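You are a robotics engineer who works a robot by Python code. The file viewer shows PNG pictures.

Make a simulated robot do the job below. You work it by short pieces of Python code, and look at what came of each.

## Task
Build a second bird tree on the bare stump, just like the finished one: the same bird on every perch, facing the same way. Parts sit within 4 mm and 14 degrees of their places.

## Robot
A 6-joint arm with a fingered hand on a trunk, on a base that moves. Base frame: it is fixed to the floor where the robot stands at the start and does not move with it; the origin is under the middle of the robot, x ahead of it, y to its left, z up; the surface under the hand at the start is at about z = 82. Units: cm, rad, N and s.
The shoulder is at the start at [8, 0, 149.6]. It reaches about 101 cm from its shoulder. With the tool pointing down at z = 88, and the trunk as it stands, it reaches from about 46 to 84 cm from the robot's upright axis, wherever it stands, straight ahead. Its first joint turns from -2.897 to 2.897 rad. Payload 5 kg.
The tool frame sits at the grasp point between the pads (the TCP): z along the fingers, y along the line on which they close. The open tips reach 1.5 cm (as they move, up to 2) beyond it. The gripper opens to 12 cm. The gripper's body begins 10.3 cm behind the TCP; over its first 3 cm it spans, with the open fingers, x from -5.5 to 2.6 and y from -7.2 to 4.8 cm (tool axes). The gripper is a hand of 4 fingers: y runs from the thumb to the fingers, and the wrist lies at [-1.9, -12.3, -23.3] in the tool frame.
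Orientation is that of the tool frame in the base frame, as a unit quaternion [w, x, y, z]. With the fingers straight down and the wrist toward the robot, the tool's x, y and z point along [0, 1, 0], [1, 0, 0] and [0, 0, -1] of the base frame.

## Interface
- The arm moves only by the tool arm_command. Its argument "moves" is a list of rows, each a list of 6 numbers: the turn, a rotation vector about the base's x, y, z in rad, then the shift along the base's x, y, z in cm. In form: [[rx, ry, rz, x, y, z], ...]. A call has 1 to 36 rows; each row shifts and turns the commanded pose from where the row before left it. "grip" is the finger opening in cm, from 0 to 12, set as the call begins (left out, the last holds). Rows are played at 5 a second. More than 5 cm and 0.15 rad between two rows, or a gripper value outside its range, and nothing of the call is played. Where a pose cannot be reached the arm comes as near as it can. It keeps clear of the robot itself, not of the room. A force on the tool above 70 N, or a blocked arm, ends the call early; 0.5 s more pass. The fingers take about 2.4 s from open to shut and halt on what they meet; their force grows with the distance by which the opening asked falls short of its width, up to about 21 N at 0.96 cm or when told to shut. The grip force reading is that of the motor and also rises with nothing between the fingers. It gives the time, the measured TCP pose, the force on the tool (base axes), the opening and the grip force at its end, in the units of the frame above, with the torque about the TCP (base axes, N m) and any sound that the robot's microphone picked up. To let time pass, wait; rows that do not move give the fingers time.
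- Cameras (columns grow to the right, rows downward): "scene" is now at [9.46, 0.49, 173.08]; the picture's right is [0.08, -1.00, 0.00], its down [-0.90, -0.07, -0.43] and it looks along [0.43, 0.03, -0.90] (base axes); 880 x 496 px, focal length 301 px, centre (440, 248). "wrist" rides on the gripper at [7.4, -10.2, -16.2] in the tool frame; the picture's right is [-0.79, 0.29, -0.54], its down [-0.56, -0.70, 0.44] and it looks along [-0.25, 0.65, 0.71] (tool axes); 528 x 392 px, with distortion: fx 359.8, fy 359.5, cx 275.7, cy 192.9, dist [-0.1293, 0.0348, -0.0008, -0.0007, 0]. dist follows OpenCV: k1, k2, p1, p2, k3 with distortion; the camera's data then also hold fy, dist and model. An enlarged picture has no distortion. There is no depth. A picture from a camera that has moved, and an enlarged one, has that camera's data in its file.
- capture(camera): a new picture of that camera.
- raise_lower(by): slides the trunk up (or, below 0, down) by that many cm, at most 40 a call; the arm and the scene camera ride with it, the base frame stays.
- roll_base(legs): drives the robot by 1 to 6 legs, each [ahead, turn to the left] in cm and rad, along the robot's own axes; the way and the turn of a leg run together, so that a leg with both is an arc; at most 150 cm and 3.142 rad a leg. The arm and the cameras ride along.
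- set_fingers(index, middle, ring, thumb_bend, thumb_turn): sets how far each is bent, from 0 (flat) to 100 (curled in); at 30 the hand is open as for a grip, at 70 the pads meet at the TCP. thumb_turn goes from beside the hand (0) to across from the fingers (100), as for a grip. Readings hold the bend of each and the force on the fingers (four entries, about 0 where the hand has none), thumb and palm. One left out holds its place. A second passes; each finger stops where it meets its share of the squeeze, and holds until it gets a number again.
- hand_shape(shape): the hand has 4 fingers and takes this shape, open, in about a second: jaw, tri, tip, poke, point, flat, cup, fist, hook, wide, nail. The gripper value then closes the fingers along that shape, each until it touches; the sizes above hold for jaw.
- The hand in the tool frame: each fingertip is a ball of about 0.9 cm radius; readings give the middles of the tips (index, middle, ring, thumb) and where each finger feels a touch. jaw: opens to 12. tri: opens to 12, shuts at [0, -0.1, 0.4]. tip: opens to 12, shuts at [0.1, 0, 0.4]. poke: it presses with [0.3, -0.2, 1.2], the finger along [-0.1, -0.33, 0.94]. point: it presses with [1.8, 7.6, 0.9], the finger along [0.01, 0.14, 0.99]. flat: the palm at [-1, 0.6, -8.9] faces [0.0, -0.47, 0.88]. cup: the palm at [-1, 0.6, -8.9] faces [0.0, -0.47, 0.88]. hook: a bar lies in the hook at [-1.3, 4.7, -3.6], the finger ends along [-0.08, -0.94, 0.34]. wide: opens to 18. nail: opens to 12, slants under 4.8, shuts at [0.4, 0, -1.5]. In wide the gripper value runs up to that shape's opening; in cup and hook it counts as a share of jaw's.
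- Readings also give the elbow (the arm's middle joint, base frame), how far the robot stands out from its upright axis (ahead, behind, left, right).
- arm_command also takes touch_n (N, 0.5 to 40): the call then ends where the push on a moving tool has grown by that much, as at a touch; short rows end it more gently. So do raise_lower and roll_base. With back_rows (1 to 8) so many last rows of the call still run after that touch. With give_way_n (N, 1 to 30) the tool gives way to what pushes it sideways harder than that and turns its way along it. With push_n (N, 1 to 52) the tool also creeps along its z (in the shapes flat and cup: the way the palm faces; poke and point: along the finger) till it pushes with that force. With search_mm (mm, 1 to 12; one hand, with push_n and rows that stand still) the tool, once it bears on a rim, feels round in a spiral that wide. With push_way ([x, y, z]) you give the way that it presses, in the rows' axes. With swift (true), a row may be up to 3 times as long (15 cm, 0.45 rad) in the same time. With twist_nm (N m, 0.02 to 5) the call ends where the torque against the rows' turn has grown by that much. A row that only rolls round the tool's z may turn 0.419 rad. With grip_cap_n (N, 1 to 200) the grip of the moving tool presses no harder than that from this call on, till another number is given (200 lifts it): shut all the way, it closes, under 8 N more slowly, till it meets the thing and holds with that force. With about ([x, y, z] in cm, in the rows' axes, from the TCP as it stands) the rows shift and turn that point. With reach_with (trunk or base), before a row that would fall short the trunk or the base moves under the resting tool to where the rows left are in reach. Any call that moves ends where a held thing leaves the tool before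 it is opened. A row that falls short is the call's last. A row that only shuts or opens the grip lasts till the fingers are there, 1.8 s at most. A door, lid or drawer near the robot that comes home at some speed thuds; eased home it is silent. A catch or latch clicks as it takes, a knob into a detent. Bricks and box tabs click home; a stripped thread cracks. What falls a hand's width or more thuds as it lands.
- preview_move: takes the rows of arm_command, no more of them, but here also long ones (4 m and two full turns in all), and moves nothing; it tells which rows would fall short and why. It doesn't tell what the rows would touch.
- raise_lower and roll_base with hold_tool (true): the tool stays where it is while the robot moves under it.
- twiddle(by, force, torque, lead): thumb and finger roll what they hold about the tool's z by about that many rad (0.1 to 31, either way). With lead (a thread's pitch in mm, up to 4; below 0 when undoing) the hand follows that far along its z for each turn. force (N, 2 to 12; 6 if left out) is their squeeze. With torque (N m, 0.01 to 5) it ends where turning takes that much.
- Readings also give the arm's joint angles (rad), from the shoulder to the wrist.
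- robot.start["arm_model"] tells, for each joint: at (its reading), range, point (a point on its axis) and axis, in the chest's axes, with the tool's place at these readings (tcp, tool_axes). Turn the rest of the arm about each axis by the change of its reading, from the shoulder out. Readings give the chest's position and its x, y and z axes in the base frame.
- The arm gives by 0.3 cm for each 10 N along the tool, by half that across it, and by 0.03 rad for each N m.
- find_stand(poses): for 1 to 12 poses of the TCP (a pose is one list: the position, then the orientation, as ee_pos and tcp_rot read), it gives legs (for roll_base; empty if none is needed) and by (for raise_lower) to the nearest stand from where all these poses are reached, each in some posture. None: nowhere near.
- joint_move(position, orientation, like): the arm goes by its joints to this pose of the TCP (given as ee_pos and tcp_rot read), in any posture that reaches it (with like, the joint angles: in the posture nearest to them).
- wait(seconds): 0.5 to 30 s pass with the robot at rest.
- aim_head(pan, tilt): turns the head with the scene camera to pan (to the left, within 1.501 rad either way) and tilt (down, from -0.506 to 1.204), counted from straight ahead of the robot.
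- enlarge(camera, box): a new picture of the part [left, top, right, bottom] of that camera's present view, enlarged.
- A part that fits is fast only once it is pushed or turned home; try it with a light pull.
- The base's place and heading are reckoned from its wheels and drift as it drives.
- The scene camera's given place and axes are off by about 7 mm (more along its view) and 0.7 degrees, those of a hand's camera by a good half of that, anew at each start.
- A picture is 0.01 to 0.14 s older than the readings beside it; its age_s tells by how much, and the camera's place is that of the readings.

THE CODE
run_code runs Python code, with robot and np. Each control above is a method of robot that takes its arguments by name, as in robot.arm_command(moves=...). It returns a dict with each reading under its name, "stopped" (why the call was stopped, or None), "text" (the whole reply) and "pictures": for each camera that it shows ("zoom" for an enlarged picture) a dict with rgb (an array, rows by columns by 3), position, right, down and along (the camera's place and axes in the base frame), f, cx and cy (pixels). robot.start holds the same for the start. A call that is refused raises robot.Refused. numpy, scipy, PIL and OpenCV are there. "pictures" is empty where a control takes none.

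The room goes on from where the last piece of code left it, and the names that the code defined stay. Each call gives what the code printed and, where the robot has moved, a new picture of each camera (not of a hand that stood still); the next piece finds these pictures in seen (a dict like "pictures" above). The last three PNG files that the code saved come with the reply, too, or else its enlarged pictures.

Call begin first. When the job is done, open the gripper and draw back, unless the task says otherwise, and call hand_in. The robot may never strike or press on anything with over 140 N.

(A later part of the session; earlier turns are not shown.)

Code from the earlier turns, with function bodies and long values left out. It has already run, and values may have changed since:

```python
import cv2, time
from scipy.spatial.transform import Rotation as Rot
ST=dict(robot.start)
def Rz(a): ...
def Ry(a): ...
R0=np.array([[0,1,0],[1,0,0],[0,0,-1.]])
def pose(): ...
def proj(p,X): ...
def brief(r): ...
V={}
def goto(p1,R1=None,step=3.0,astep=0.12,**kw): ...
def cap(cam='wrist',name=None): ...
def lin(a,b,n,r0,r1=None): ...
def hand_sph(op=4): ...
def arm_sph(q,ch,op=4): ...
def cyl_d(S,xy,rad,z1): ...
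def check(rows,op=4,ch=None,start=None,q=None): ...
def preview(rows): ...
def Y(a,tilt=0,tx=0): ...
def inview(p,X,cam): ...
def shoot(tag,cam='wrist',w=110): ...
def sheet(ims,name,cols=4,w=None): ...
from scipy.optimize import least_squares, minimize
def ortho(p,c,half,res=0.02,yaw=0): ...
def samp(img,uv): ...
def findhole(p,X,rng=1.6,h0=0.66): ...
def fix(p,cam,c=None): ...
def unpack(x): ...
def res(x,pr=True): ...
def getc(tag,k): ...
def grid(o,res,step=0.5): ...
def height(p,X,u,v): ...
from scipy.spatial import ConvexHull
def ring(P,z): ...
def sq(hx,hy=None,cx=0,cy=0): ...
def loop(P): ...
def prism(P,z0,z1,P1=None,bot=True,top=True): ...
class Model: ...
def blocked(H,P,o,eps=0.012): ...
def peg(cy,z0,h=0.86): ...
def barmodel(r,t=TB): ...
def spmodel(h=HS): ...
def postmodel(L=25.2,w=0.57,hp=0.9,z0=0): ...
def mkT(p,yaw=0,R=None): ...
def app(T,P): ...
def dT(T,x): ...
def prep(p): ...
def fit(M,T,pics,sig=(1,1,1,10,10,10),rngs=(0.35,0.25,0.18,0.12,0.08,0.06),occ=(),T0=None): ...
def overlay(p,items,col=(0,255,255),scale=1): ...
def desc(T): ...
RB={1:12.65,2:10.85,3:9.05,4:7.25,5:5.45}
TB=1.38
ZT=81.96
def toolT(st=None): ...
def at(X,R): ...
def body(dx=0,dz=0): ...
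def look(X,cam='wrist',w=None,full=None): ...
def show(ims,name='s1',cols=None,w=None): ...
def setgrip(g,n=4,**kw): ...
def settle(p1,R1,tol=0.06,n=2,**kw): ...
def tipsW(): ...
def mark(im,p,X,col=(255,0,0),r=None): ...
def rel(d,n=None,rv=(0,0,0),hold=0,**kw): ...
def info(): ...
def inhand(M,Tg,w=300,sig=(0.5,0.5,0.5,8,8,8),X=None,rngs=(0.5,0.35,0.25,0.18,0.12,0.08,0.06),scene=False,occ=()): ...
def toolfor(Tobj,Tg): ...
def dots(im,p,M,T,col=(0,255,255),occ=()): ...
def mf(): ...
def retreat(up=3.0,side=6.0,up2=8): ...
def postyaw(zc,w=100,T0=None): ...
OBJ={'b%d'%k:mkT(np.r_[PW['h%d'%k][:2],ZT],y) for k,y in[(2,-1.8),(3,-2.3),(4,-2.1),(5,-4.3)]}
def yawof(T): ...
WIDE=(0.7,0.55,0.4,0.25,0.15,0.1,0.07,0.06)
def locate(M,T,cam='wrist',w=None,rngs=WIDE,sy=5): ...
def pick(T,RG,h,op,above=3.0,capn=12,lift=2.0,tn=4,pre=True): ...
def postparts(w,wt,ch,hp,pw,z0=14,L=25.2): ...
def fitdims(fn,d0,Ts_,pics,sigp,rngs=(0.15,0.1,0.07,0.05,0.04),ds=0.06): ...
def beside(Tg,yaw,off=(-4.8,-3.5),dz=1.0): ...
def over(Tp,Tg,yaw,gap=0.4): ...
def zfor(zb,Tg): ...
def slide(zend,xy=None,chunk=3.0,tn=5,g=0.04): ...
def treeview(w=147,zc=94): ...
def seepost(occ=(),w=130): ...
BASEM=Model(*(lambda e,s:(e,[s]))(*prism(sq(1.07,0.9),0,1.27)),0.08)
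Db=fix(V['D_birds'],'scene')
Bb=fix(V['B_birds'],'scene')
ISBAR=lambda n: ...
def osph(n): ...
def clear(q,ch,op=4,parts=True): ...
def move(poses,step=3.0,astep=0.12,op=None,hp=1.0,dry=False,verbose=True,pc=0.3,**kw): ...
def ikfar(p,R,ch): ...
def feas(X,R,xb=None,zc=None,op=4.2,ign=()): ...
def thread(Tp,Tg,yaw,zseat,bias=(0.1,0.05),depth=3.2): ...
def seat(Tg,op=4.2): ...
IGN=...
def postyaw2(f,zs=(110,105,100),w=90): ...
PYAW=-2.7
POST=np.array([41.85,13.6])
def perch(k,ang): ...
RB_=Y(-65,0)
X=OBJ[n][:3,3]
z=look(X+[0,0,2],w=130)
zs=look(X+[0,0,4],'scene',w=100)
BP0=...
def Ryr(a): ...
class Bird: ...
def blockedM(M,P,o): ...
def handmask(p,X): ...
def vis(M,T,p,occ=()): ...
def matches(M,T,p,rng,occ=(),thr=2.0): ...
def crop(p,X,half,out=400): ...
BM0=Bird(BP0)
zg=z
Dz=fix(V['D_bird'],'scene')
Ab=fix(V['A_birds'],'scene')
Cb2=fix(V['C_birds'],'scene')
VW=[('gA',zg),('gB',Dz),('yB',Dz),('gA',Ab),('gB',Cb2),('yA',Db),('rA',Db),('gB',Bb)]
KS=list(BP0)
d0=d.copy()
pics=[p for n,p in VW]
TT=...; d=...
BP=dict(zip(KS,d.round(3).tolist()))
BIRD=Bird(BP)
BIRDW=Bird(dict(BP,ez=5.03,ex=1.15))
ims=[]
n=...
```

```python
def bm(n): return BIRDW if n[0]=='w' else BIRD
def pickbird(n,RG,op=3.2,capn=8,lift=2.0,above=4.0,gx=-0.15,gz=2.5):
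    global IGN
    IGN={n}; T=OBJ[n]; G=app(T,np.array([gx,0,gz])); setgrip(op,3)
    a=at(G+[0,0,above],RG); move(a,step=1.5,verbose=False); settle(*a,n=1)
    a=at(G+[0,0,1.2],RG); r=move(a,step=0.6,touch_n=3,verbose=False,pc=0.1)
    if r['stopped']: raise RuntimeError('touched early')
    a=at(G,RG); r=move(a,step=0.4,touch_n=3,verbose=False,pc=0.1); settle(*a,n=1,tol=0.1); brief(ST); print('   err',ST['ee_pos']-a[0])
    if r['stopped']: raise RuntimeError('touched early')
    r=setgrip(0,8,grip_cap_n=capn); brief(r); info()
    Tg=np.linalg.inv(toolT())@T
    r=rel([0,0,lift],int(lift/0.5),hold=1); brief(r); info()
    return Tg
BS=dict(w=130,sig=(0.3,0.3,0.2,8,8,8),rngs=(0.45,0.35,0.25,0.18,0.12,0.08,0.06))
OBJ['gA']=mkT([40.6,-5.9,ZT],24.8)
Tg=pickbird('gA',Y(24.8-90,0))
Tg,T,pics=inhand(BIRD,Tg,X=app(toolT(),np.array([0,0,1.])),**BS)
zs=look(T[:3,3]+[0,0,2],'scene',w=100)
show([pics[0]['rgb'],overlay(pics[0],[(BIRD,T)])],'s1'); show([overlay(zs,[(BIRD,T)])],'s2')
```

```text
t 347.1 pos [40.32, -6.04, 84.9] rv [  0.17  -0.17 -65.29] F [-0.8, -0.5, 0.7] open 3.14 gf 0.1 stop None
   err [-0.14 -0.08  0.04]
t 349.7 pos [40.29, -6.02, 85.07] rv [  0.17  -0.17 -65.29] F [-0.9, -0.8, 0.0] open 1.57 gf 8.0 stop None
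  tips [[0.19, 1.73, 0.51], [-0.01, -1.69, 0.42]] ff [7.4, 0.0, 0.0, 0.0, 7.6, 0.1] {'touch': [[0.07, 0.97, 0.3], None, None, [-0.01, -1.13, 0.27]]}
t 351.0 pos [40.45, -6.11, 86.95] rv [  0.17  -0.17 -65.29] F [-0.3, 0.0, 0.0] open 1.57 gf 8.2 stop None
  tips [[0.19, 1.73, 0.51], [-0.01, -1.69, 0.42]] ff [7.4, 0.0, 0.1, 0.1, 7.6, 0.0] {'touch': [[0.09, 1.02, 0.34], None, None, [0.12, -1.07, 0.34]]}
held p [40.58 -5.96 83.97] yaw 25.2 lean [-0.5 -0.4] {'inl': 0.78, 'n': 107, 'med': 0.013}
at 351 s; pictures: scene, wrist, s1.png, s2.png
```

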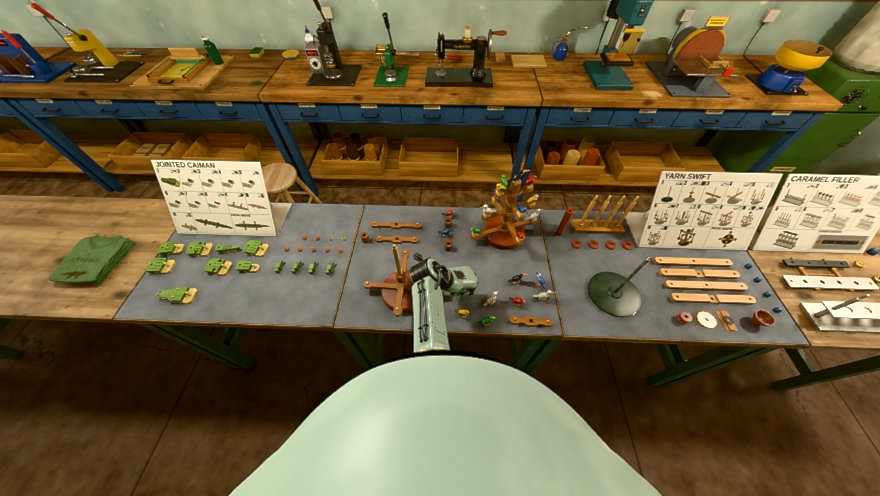

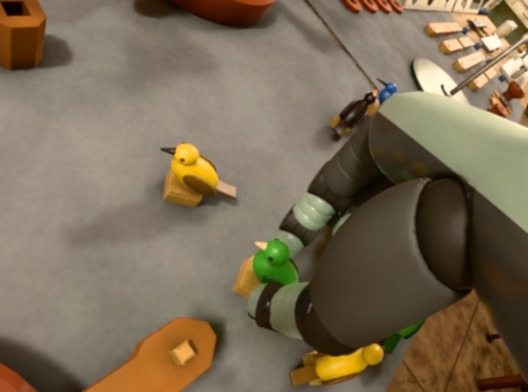

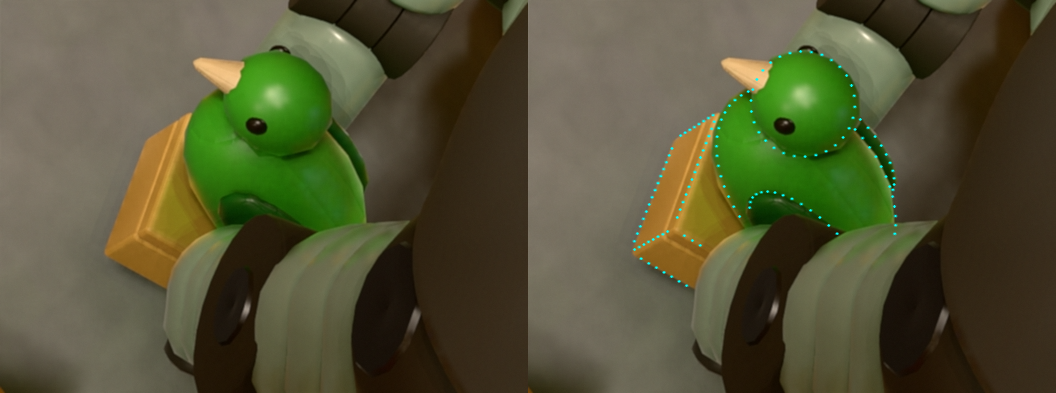

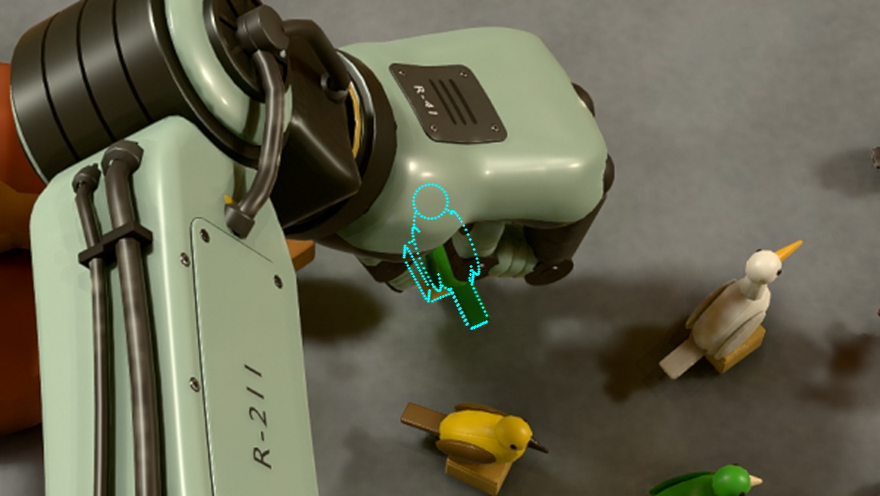

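```python
def perchT(k,ang,Tb=None):
    Tb=OBJ['b%d'%k] if Tb is None else Tb; want=Rz(PYAW+ang)[:,0]; s=np.sign(Tb[:3,1]@want); d=Tb[:3,1]*s
    return mkT(Tb[:3,3]+d*RB[k]+[0,0,TB],np.degrees(np.arctan2(d[1],d[0])))
def hoverpose(k,ang,Tg,off=(-2.6,-0.3),dz=1.8):
    Tt=perchT(k,ang); p,R=toolfor(Tt,Tg); ex=R[:,0].copy();ex[2]=0;ex/=np.linalg.norm(ex); ey=np.cross(ex,[0,0,1])
    return (p+ex*off[0]+ey*off[1]+[0,0,dz],R)
def seeperch(k,ang,n,Tg,w=170):
    f=cap('wrist'); Tg,T,pics=inhand(bm(n),Tg,X=app(toolT(),np.array([0,0,1.])),w=130,sig=(0.15,0.15,0.08,4,4,4),rngs=(0.3,0.2,0.12,0.08,0.06))
    z=look(perchT(k,ang)[:3,3],w=w,full=f); Tt=perchT(k,ang); Tb=OBJ['b%d'%k]
    M=ENDM[k]; Te,inf=fit(M,Tt,[z],sig=(0.5,0.5,0.06,0.01,0.01,2),rngs=WIDE,occ=[(bm(n),T)]); print('perch',desc(Te),inf,'vs',desc(Tt))
    show([overlay(pics[0],[(bm(n),T)]),overlay(z,[(M,Te),(bm(n),T)])],'s1')
    return Tg,Te
def endmodel(r):
    L=min(r-2.55,5); half=[(-L,0.89),(-1.55,0.89),(-0.9,1.29),(0.9,1.29),(1.85,0.38)]; out=half+[(x,-y) for x,y in half[::-1]]
    a,b=ring(out,-TB),ring(out,0); E=[(a[i],a[i+1]) for i in range(len(out)-1)]+[(b[i],b[i+1]) for i in range(len(out)-1)]+list(zip(a,b))[1:-1]
    S=[prism(half[1:]+[(x,-y) for x,y in half[1:]],-TB,0)[1],prism([(-L-1,.89),(0,.89),(0,-.89),(-L-1,-.89)],-TB,0)[1]]; e,s_=peg(0,0)
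    return Model(E+e,S+s_,0.09)
ENDM={k:endmodel(r) for k,r in RB.items()}
p,R=pose(); hp_=hoverpose(1,90,Tg)
move([(p+[0,-1,12],R),([46,-2,118],Y(-30)),([46,26,118],Y(-5)),(hp_[0]+[0,1,14],hp_[1]),hp_],step=3)
settle(*hp_,n=1)
Tg,Te=seeperch(1,90,'gA',Tg)
```

```text
t 357.9 pos [42.62, 23.69, 91.68] rv [-0.49  0.   -5.59] F [0.0, 0.3, -0.7] open 1.59 gf 7.9 stop None
held p [42.19 23.6  88.84] yaw 84.6 lean [2.8 0.3] {'inl': 0.72, 'n': 101, 'med': 0.012}
perch p [42.83 26.35 86.96] yaw 85.6 lean [-0.  0.] {'inl': 0.65, 'n': 206, 'med': 0.019} vs p [43.  26.2 87. ] yaw 84.8 lean [0. 0.]
at 358 s; pictures: scene, wrist, s1.png
```

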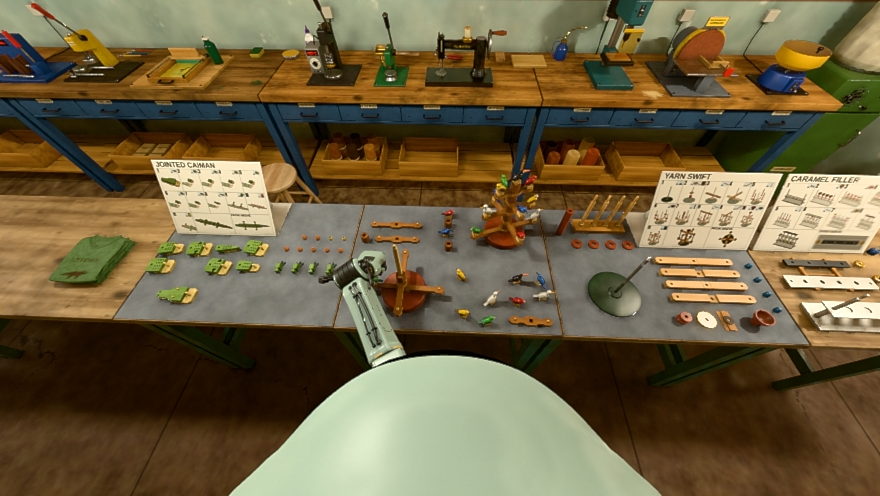

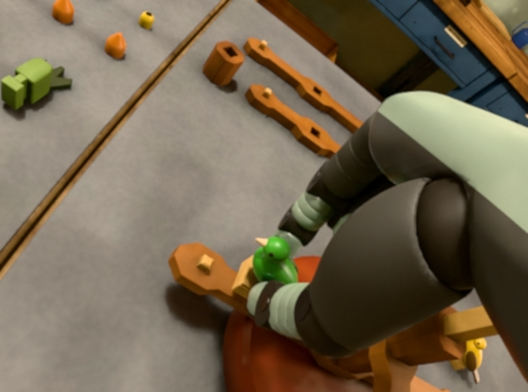

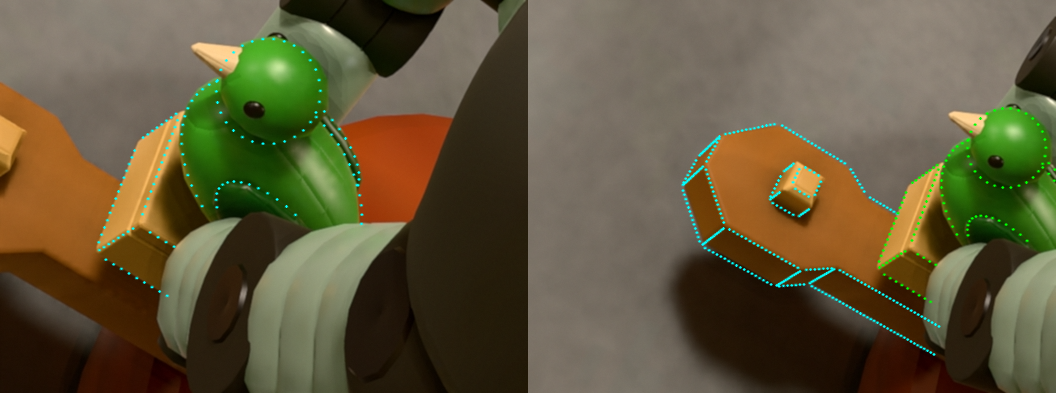

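```python
def overpeg(Te,Tg,gap=1.25):
    Tt=Te.copy(); Tt[2,3]+=gap; tp=toolfor(Tt,Tg); p,R=pose()
    move([(np.r_[tp[0][:2],max(p[2],tp[0][2])],tp[1]),tp],step=0.7,verbose=False,pc=0.0); settle(*tp,n=2,tol=0.05); return tp
def recheck(k,n,Te,Tg,w=130):
    Tg,T,pics=inhand(bm(n),Tg,X=app(toolT(),np.array([0,0,2.])),w=w,sig=(0.15,0.15,0.08,4,4,4),rngs=(0.3,0.2,0.12,0.08,0.06)); z=pics[0]
    Te2,inf=fit(ENDM[k],Te,[z],sig=(0.25,0.25,0.04,0.01,0.01,1),rngs=WIDE[2:],occ=[(bm(n),T)]); print('perch',desc(Te2),inf,'| bird-perch',T[:3,3]-Te2[:3,3])
    show([z['rgb'],overlay(z,[(ENDM[k],Te2),(bm(n),T)])],'s1'); return Tg,Te2,T
tp=overpeg(Te,Tg); Tg,Te,T=recheck(1,'gA',Te,Tg)
```

```text
held p [42.96 26.06 88.12] yaw 86.3 lean [0.8 0.2] {'inl': 0.72, 'n': 102, 'med': 0.014}
perch p [42.98 26.27 86.96] yaw 85.1 lean [-0.  0.] {'inl': 0.65, 'n': 121, 'med': 0.016} | bird-perch [-0.02 -0.21  1.15]
at 361 s; pictures: scene, wrist, s1.png
```

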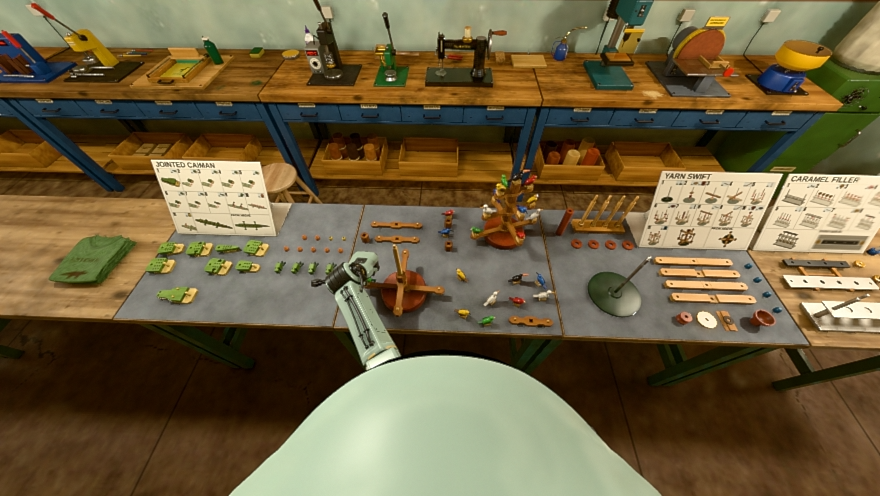

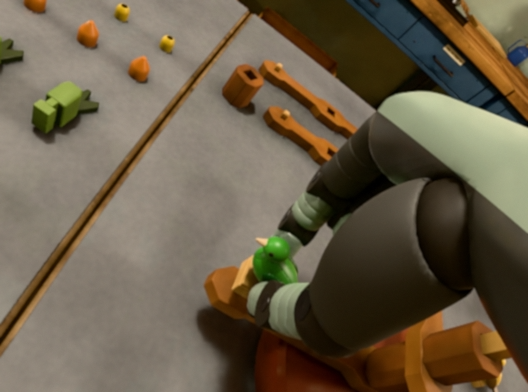

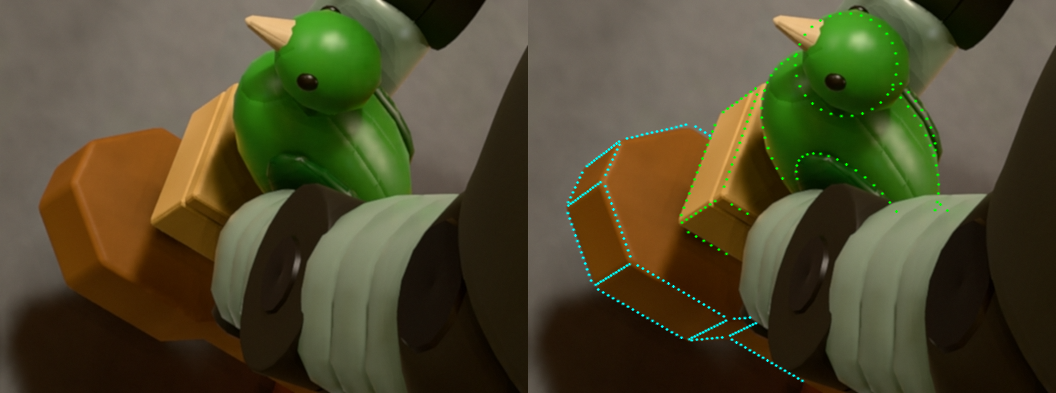

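```python
def lower(k,n,Te,Tg,T,d=1.45,tn=2.5):
    e=Te[:3,3]-T[:3,3]; p0=np.array(ST['ee_pos']); tgt=p0[:2]+e[:2]
    rel([e[0],e[1],-0.1],1,hold=1); e2=tgt-np.array(ST['ee_pos'][:2]); print('resid',e2)
    r=rel([e2[0]*0.6,e2[1]*0.6,-0.15],1,touch_n=tn)
    if not r['stopped']: r=rel([0,0,-(T[2,3]-Te[2,3]-0.25+0.25)],8,hold=2,touch_n=tn)
    brief(r); print(mf(),'dz',ST['ee_pos'][2]-p0[2]); info()
    return recheck(k,n,Te,Tg)
Tg,Te,T=lower(1,'gA',Te,Tg,T)
```

```text
resid [ 0.01 -0.02]
t 363.3 pos [42.63, 26.19, 90.46] rv [ 0.08 -2.68 -4.7 ] F [-0.5, -0.3, 0.8] open 1.45 gf 7.8 stop stopped in row 6: the force on the tool changed by as much as was asked; the commanded pose now lies on the row's line, as far along as the tool got
[-0.5 -0.3  0.8] dz -0.5900000000000034
  tips [[0.15, 1.6, 0.56], [0.08, -1.72, 0.41]] ff [6.5, 0.1, 0.0, 0.1, 6.5, 0.0] {'touch': [[-0.06, 0.98, 0.32], None, None, [0.14, -0.91, 0.32]]}
held p [42.94 26.46 87.54] yaw 82.3 lean [-1.  -1.4] {'inl': 0.53, 'n': 81, 'med': 0.023}
perch p [43.17 26.48 86.96] yaw 84.7 lean [-0.  0.] {'inl': 0.78, 'n': 108, 'med': 0.016} | bird-perch [-0.24 -0.02  0.58]
at 363 s; pictures: scene, wrist, s1.png
```

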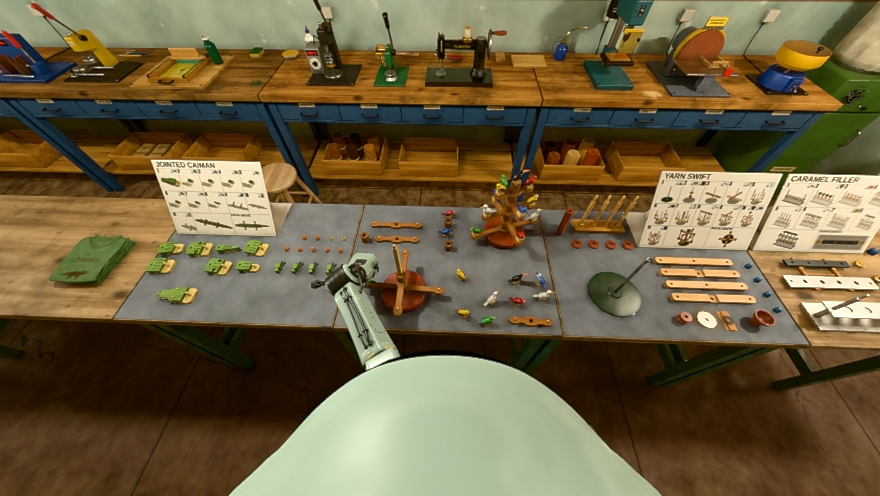

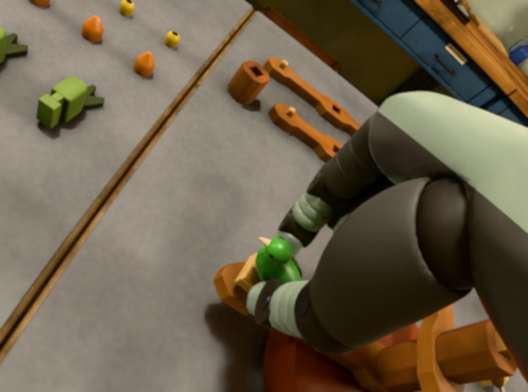

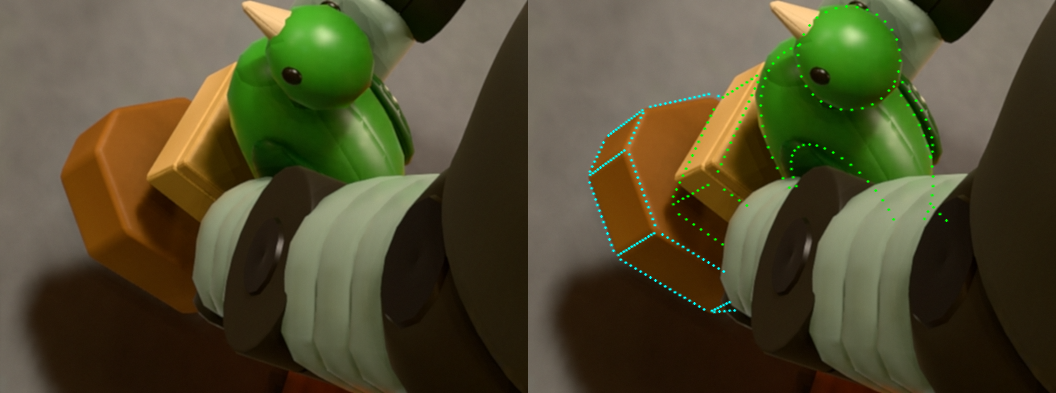

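```python
def multifit(M,T,pics,sig=(0.25,0.25,0.15,12,12,12),occ=(),angs=(-9,0,9),piv=(0,0,2.5),rngs=(0.3,0.2,0.12,0.08,0.06)):
    best=None; c=app(T,np.array(piv,float)); starts=[np.zeros(3)]+[np.eye(3)[i]*a for i in range(3) for a in angs if a]
    for rv in starts:
        Rm=Rot.from_rotvec(np.radians(rv)).as_matrix(); T1=T.copy(); T1[:3,:3]=Rm@T[:3,:3]; T1[:3,3]=c+Rm@(T[:3,3]-c)
        T2,inf=fit(M,T1,pics,sig=sig,rngs=rngs,occ=occ)
        if inf and(best is None or inf['inl']>best[1]['inl']): best=(T2,inf)
    return best
z=look(app(toolT(),np.array([0,0,1.5])),w=130); zs=look(T[:3,3]+[0,0,2],'scene',w=80)
T2,inf=multifit(BIRD,T,[z],angs=(-16,-8,8,16)); print(desc(T2),inf)
show([overlay(z,[(ENDM[1],Te),(BIRD,T2)],scale=1.5)],'s1'); show([zs['rgb'],overlay(zs,[(ENDM[1],Te),(BIRD,T2)])],'s2',2,660)
```

```text
p [43.23 26.5  87.7 ] yaw 77.0 lean [-8.  -0.1] {'inl': 0.7, 'n': 110, 'med': 0.015}
at 363 s; pictures: s1.png, s2.png
```

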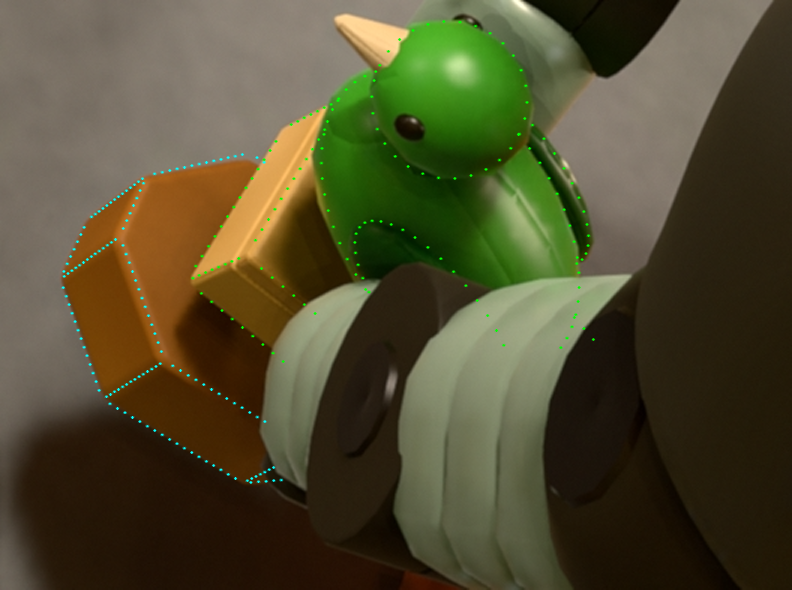

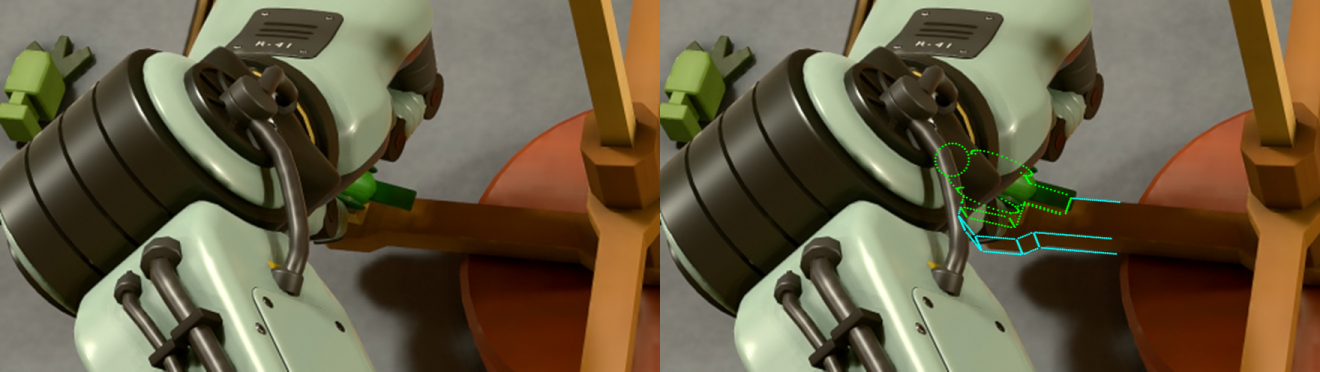

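```python
Tg=np.linalg.inv(toolT())@T2
r=rel([0,0,1.0],3,hold=2); brief(r); info()
z=look(app(toolT(),np.array([0,0,1.5])),w=130)
T,inf=multifit(BIRD,toolT()@Tg,[z]); print(desc(T),inf); Tg=np.linalg.inv(toolT())@T
Te2,inf=fit(ENDM[1],Te,[z],sig=(0.25,0.25,0.04,0.01,0.01,1),rngs=WIDE[2:],occ=[(BIRD,T)]); print(desc(Te2),inf)
show([z['rgb'],overlay(z,[(ENDM[1],Te2),(BIRD,T)])],'s1')
# can the underside be shown to the head camera?
cp=np.array(cap('scene')['position']); print(cp)
for X in([45,10,135],[40,20,140],[45,-5,130]):
    for R in [Ry(-100)@R0,Ry(-130)@R0,Ry(-150)@R0,Y(0,100),Y(0,-100),Y(-30,-120),Y(30,120),Ry(-60)@Y(0,120),Ry(-60)@Y(0,-120)]:
        v=cp-np.array(X); v/=np.linalg.norm(v); print(X,round(float(R[:,2]@v),2),feas(X,R))
```

```text
t 364.3 pos [42.59, 26.19, 91.45] rv [ 0.08 -2.68 -4.7 ] F [0.3, 0.0, -1.8] open 1.44 gf 7.7 stop None
  tips [[0.15, 1.6, 0.56], [0.08, -1.72, 0.41]] ff [6.6, 0.0, 0.0, 0.0, 6.4, 0.0] {'touch': [[0.09, 1.01, 0.33], None, None, [0.1, -0.91, 0.31]]}
p [43.12 26.41 88.78] yaw 77.0 lean [-8.9 -0.2] {'inl': 0.75, 'n': 114, 'med': 0.012}
p [43.15 26.3  86.96] yaw 84.7 lean [-0.  0.] {'inl': 0.69, 'n': 130, 'med': 0.017}
[ -9.    -0.09 180.61]
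[45, 10, 135] -0.63 no
[45, 10, 135] -0.17 no
[45, 10, 135] 0.18 no
[45, 10, 135] -0.03 mg 0.79 j2 0.26 
[45, 10, 135] 0.25 mg 0.50 j2 0.51 
[45, 10, 135] 0.75 mg 0.07 j2 0.85 
[45, 10, 135] 0.54 mg 0.44 j2 0.51 
[45, 10, 135] 0.36 mg 0.13 j2 0.75 
[45, 10, 135] 0.61 no
[40, 20, 140] -0.62 mg 0.36 j2 -0.04 
[40, 20, 140] -0.17 no
[40, 20, 140] 0.16 no
[40, 20, 140] -0.19 mg 0.49 j2 0.16 
[40, 20, 140] 0.4 mg 0.34 j2 0.63 
[40, 20, 140] 0.85 no
[40, 20, 140] 0.4 mg 0.69 j2 0.35 
[40, 20, 140] 0.21 mg 0.49 j2 0.50 
[40, 20, 140] 0.73 no
[45, -5, 130] -0.6 no
[45, -5, 130] -0.12 no
[45, -5, 130] 0.23 no
[45, -5, 130] 0.18 mg 0.56 j2 0.38 
[45, -5, 130] 0.05 mg 0.72 j2 0.29 
[45, -5, 130] 0.61 mg 0.30 j2 0.60 hand_post 1.3
[45, -5, 130] 0.71 mg 0.09 j2 0.74 
[45, -5, 130] 0.54 no
[45, -5, 130] 0.43 no
at 364 s; pictures: scene, wrist, s1.png
```

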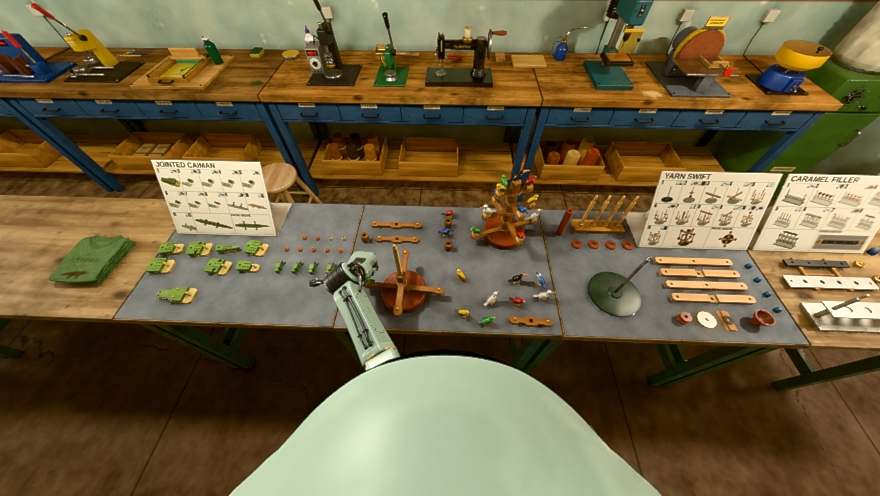

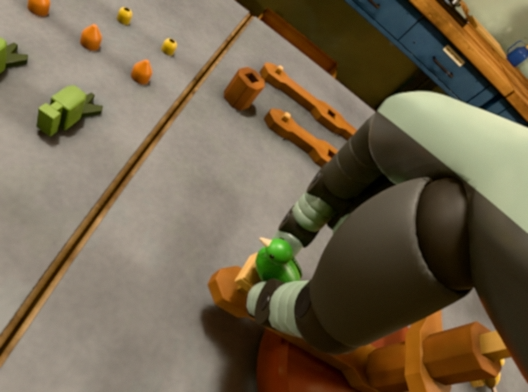

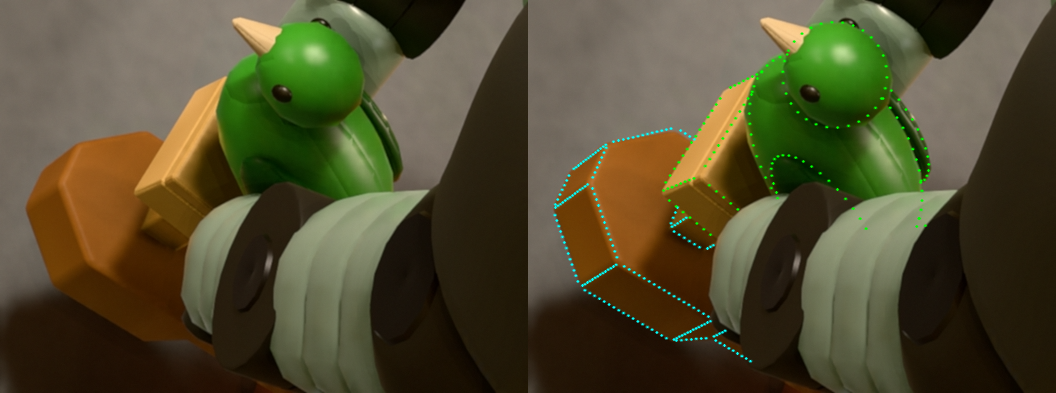

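```python
p,R=pose()
move([(p+[0,1,14],R),([46,27,119],Y(-5)),([48,10,123],Y(10,40)),([47,5,130],Y(25,85)),([46,4,134],Y(32,125))],step=3,astep=0.1)
X=(toolT()@Tg)[:3,3]; zs=look(X,'scene',w=75); zw=look(app(toolT(),np.array([0,0,1.5])),w=130)
T,inf=multifit(BIRD,toolT()@Tg,[zw],angs=()); print(desc(T),inf)
Ts_,inf=fit(BIRD,T,[zs],sig=(0.5,0.5,0.5,3,3,3),rngs=WIDE); print(desc(Ts_),inf)
show([zs['rgb']],'s1'); show([overlay(zs,[(BIRD,Ts_)])],'s2')
```

```text
t 371.8 pos [46.22, 4.02, 134.03] rv [121.22  34.98  18.09] F [-0.6, -0.5, -1.0] open 1.41 gf 7.9 stop None
p [ 45.35   5.96 135.63] yaw 100.5 lean [ 18.6 -42.3] {'inl': 0.79, 'n': 108, 'med': 0.011}
p [ 45.36   5.98 135.56] yaw 99.4 lean [ 17.5 -43.3] {'inl': 0.76, 'n': 168, 'med': 0.014}
at 372 s; pictures: scene, wrist, s1.png, s2.png
```

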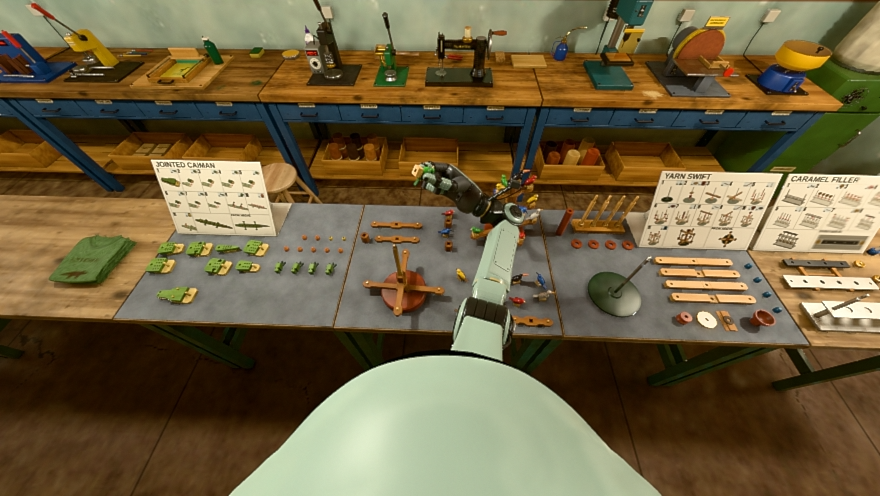

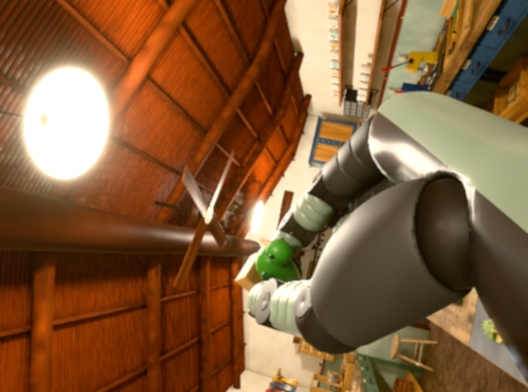

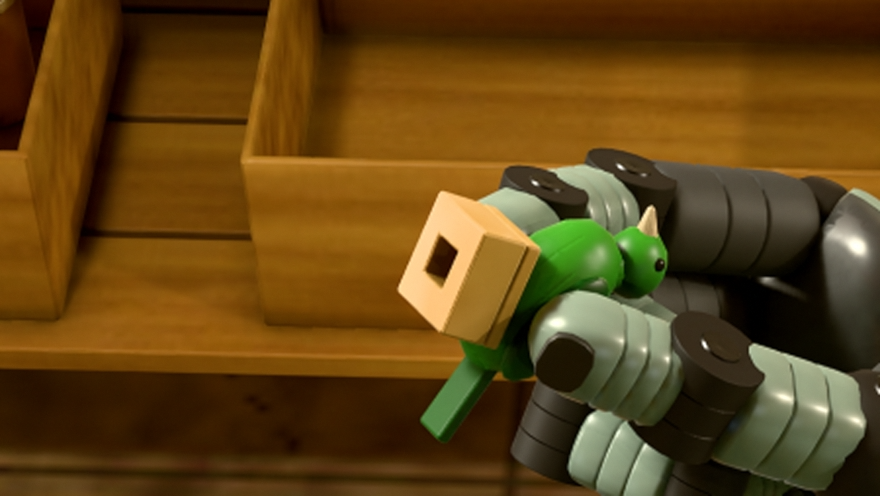

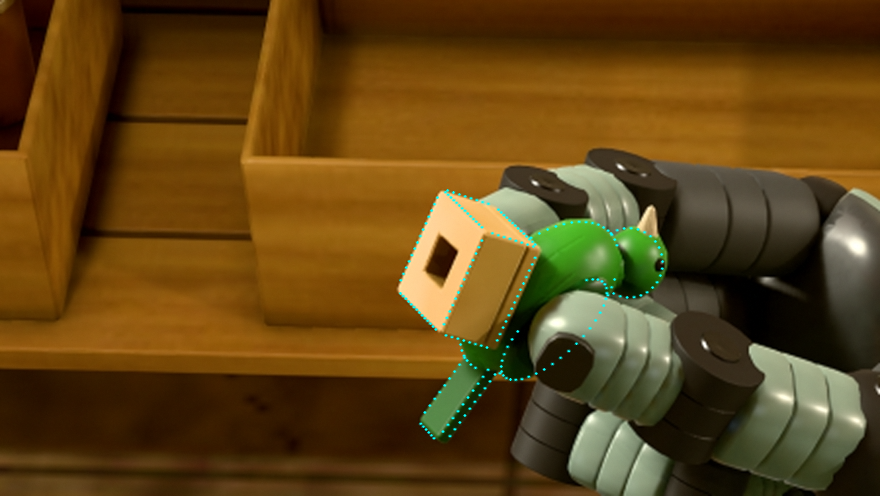

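```python
ZS=85.5
OBJ['b1']=mkT(np.r_[POST,ZS],-5.8); OBJ['b2']=mkT(np.r_[POST,ZS+5],-92.3)
move([([47,5,130],Y(25,85)),([48,10,123],Y(10,40)),([49,28,119],Y(-5))],step=3,astep=0.1)
z=look(app(toolT(),np.array([0,0,1.5])),w=130); T,inf=multifit(BIRD,toolT()@Tg,[z],angs=(-6,6)); print(desc(T),inf); Tg=np.linalg.inv(toolT())@T
body(dz=-6)
Tn=mkT([51.5,30,ZT],87); tp=toolfor(Tn,Tg)
move([(tp[0]+[0,0,20],tp[1]),(tp[0]+[0,0,1.0],tp[1])],step=2.5)
r=rel([0,0,-1.4],10,hold=1,touch_n=2); brief(r); print((toolT()@Tg)[:3,3])
setgrip(3.3,6); OBJ['gA']=Tn
p,R=pose(); move([(p+[0,0,3.5],R),at(Tn[:3,3]+[-1.5,-1.0,7],Y(-3))],step=1,pc=-1)
def locbird(n,w=130):
    z=look(OBJ[n][:3,3]+[0,0,2],w=w); best=None
    for dy in(0,-6,6):
        T0=OBJ[n].copy(); T0[:3,:3]=Rz(dy)@T0[:3,:3]
        T,inf=fit(bm(n),T0,[z],sig=(0.6,0.6,0.01,0.01,0.01,8),rngs=WIDE)
        if best is None or inf['inl']>best[1]['inl']: best=(T,inf)
    T,inf=best; print(n,desc(T),inf); OBJ[n]=T; show([z['rgb'],overlay(z,[(bm(n),T)])],'s1')
locbird('gA')
```

```text
t 377.4 pos [48.71, 27.89, 119.07] rv [-0.24 -0.08 -4.94] F [0.5, -0.2, 0.4] open 1.45 gf 8.4 stop None
p [ 49.17  28.04 116.32] yaw 76.7 lean [-6.   0.2] {'inl': 0.74, 'n': 109, 'med': 0.012}
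t 378.7 pos [48.91, 28.0, 113.12] rv [-0.24  0.08 -4.78] F [-0.1, 0.1, -0.6] open 1.45 gf 8.2 stop None
  base [-19.75, -0.23, 0.003] [-19.78, -0.13, 149.72]
t 381.6 pos [51.4, 29.65, 85.75] rv [-0.73  5.92  5.11] F [-0.1, 0.3, 0.2] open 1.46 gf 7.8 stop None
t 383.9 pos [51.48, 29.69, 84.77] rv [-0.73  5.92  5.11] F [0.4, -0.8, 0.8] open 1.48 gf 8.3 stop stopped in row 9: the force on the tool changed by as much as was asked; the commanded pose now lies on the row's line, as far along as the tool got
[51.61 29.88 81.99]
t 387.9 pos [50.05, 29.13, 89.42] rv [ 0.   -0.32 -2.92] F [0.8, 0.3, 0.8] open 3.43 gf 0.1 stop None
gA p [51.45 29.72 81.96] yaw 84.7 lean [-0. -0.] {'inl': 0.84, 'n': 180, 'med': 0.008}
at 388 s; pictures: scene, wrist, s1.png
```

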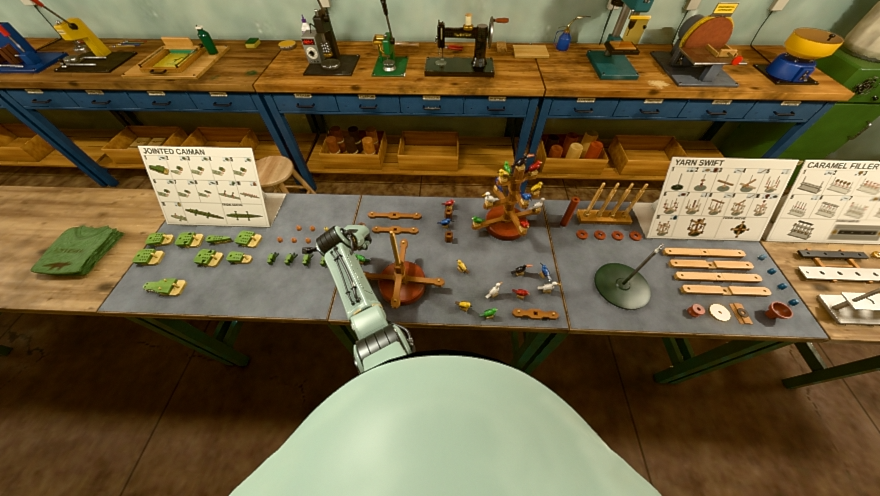

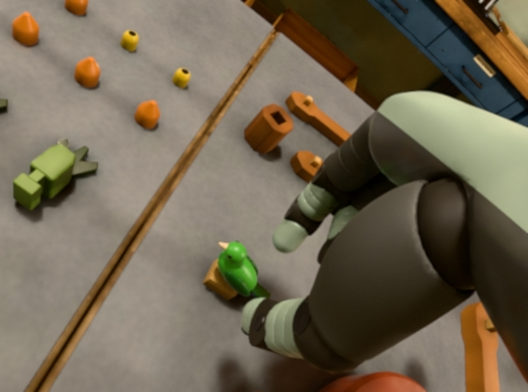

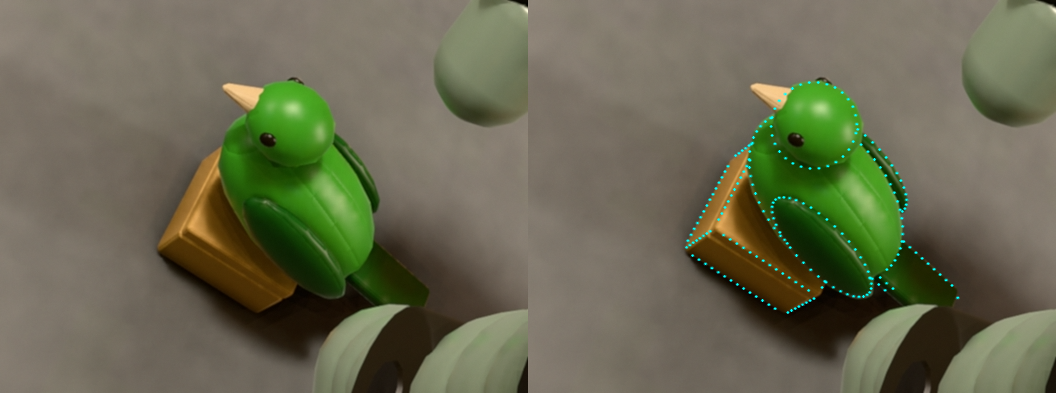

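```python
def pickbase(n,RG,op=3.2,capn=10,lift=2.0,above=5.5,gx=0.0):
    global IGN
    IGN={n}; T=OBJ[n]; G=app(T,np.array([gx,0,1.05])); setgrip(op,3)
    a=at(G+[0,0,above],RG); move(a,step=1.5,verbose=False); settle(*a,n=1)
    a=at(G+[0,0,0.8],RG); r=move(a,step=0.6,touch_n=3,verbose=False,pc=0.1)
    if r['stopped']: raise RuntimeError('touched early')
    d=at(G,RG)[0]-ST['ee_pos']; r=rel([d[0],d[1],-0.2],1); r=rel([0,0,d[2]+0.2-0.2],7,hold=1,touch_n=2.5); brief(r); print('   err',ST['ee_pos']-at(G,RG)[0])
    if ST['ee_pos'][2]-at(G,RG)[0][2]>0.4: raise RuntimeError('touched early')
    r=setgrip(0,8,grip_cap_n=capn); brief(r); info()
    Tg=np.linalg.inv(toolT())@T
    r=rel([0,0,lift],int(lift/0.5),hold=1); brief(r); info()
    return Tg
Tg=pickbase('gA',Y(84.7-90,0))
z=look(app(toolT(),np.array([0,0,-0.3])),w=140); T,inf=multifit(BIRD,toolT()@Tg,[z],angs=(-6,6),piv=(0,0,1)); print(desc(T),inf); Tg=np.linalg.inv(toolT())@T; print(Tg[:3,3])
show([z['rgb'],overlay(z,[(BIRD,T)])],'s1')
```

```text
t 394.7 pos [51.51, 29.84, 83.45] rv [-0.08  0.08 -5.27] F [0.8, 0.4, 1.5] open 3.33 gf 0.1 stop stopped in row 7: the force on the tool changed by as much as was asked; the commanded pose now lies on the row's line, as far along as the tool got
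   err [0.06 0.12 0.04]
t 397.5 pos [51.31, 29.74, 83.56] rv [-0.08  0.24 -5.27] F [-0.5, 0.3, -0.2] open 1.74 gf 10.1 stop None
  tips [[0.23, 1.65, 0.52], [0.01, -1.84, 0.36]] ff [9.1, 0.0, 0.1, 0.0, 8.6, 0.0] {'touch': [[0.19, 1.0, 0.5], None, None, [0.08, -0.99, 0.2]]}
t 398.8 pos [51.42, 29.66, 85.52] rv [-0.08  0.24 -5.27] F [0.4, -0.7, -0.5] open 1.74 gf 10.2 stop None
  tips [[0.23, 1.65, 0.52], [0.01, -1.84, 0.36]] ff [8.3, 0.0, 0.1, 0.0, 8.3, 0.0] {'touch': [[0.07, 0.99, 0.52], None, None, [0.04, -0.99, 0.31]]}
p [51.32 29.84 83.96] yaw 87.7 lean [ 2.3 -0.3] {'inl': 0.68, 'n': 106, 'med': 0.014}
[ 0.17 -0.11  1.56]
at 399 s; pictures: scene, wrist, s1.png
```

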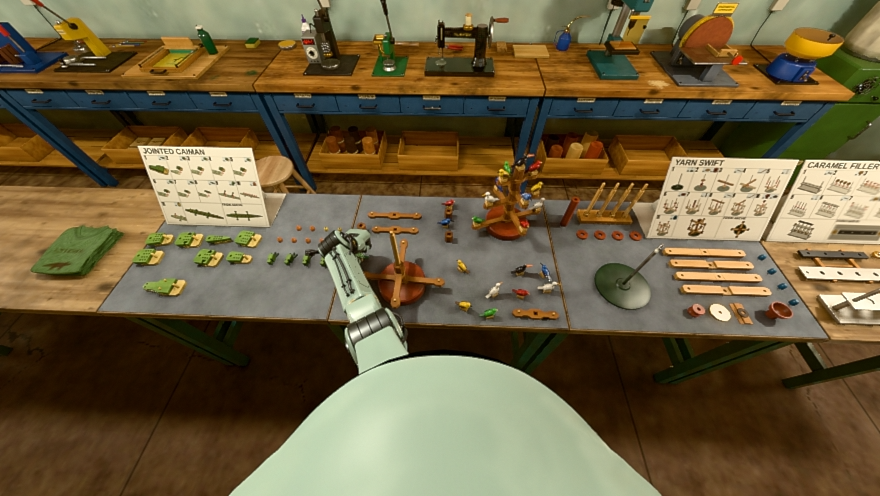

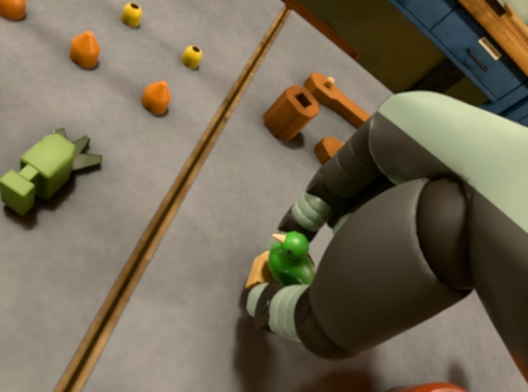

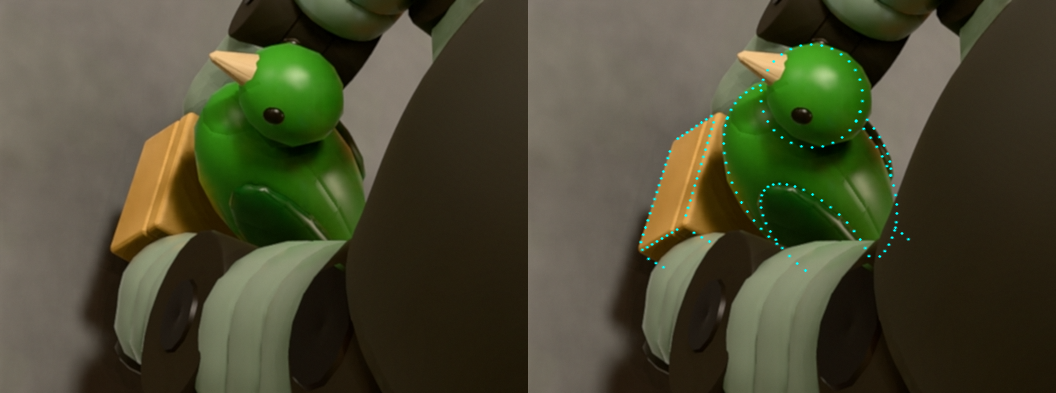

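```python
def birdfit(n,Tg,w=140,sig=(0.12,0.12,0.05,4,4,4),multi=True,zc=0.3):
    z=look(app(toolT(),np.array([0,0,zc])),w=w)
    T,inf=multifit(bm(n),toolT()@Tg,[z],sig=sig,angs=(-5,5) if multi else (),piv=(0,0,1)); Tg=np.linalg.inv(toolT())@T; print('held',desc(T),inf,'Tg',Tg[:3,3]); return Tg,T,z
def seeperch(k,ang,n,Tg,w=150):
    Tg,T,z0=birdfit(n,Tg); Tt=perchT(k,ang); z=look(Tt[:3,3],w=w)
    M=ENDM[k]; Te,inf=fit(M,Tt,[z],sig=(0.5,0.5,0.03,0.01,0.01,2),rngs=WIDE,occ=[(bm(n),T)]); print('perch',desc(Te),inf,'vs',desc(Tt))
    Tf,inf=fit(M,Te,[z],sig=(1,1,1,3,3,2),rngs=WIDE[4:],occ=[(bm(n),T)]); print('   free',desc(Tf),inf)
    show([overlay(z0,[(bm(n),T)]),overlay(z,[(M,Te),(bm(n),T)])],'s1')
    return Tg,Te
def recheck(k,n,Te,Tg,w=150,name='s2',multi=False,sz=0.03):
    Tg,T,z=birdfit(n,Tg,w=w,multi=multi,zc=1.2)
    Te2,inf=fit(ENDM[k],Te,[z],sig=(0.25,0.25,sz,0.01,0.01,1),rngs=WIDE[2:],occ=[(bm(n),T)]); print('perch',desc(Te2),inf,'| bird-perch',T[:3,3]-Te2[:3,3])
    show([z['rgb'],overlay(z,[(ENDM[k],Te2),(bm(n),T)])],name); return Tg,Te2,T
hp_=hoverpose(1,90,Tg,off=(-2.6,-0.3),dz=1.7); p,R=pose()
move([(p+[0,0,7],R),(hp_[0]+[0,0,2],hp_[1]),hp_],step=2); settle(*hp_,n=1)
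Tg,Te=seeperch(1,90,'gA',Tg)
tp=overpeg(Te,Tg,gap=1.2); Tg,Te,T=recheck(1,'gA',Te,Tg)
```

```text
t 401.6 pos [42.45, 23.57, 90.23] rv [-0.16 -2.43 -8.76] F [0.6, 0.0, 0.0] open 1.74 gf 10.2 stop None
held p [42.55 23.61 88.4 ] yaw 84.3 lean [-0.3  0.1] {'inl': 0.72, 'n': 112, 'med': 0.012} Tg [ 0.09 -0.04  1.55]
perch p [43.1  26.42 86.88] yaw 85.1 lean [-0. -0.] {'inl': 0.71, 'n': 204, 'med': 0.02} vs p [43.13 26.19 86.88] yaw 84.2 lean [0. 0.]
   free p [43.22 26.35 86.66] yaw 84.9 lean [-1.9 -0.7] {'inl': 0.73, 'n': 210, 'med': 0.017}
held p [43.16 26.43 88.01] yaw 84.0 lean [ 1.3 -0.9] {'inl': 0.67, 'n': 101, 'med': 0.018} Tg [ 0.15 -0.09  1.54]
perch p [43.18 26.37 86.88] yaw 84.7 lean [-0. -0.] {'inl': 0.76, 'n': 97, 'med': 0.017} | bird-perch [-0.02  0.06  1.14]
at 405 s; pictures: scene, wrist, s1.png, s2.png
```

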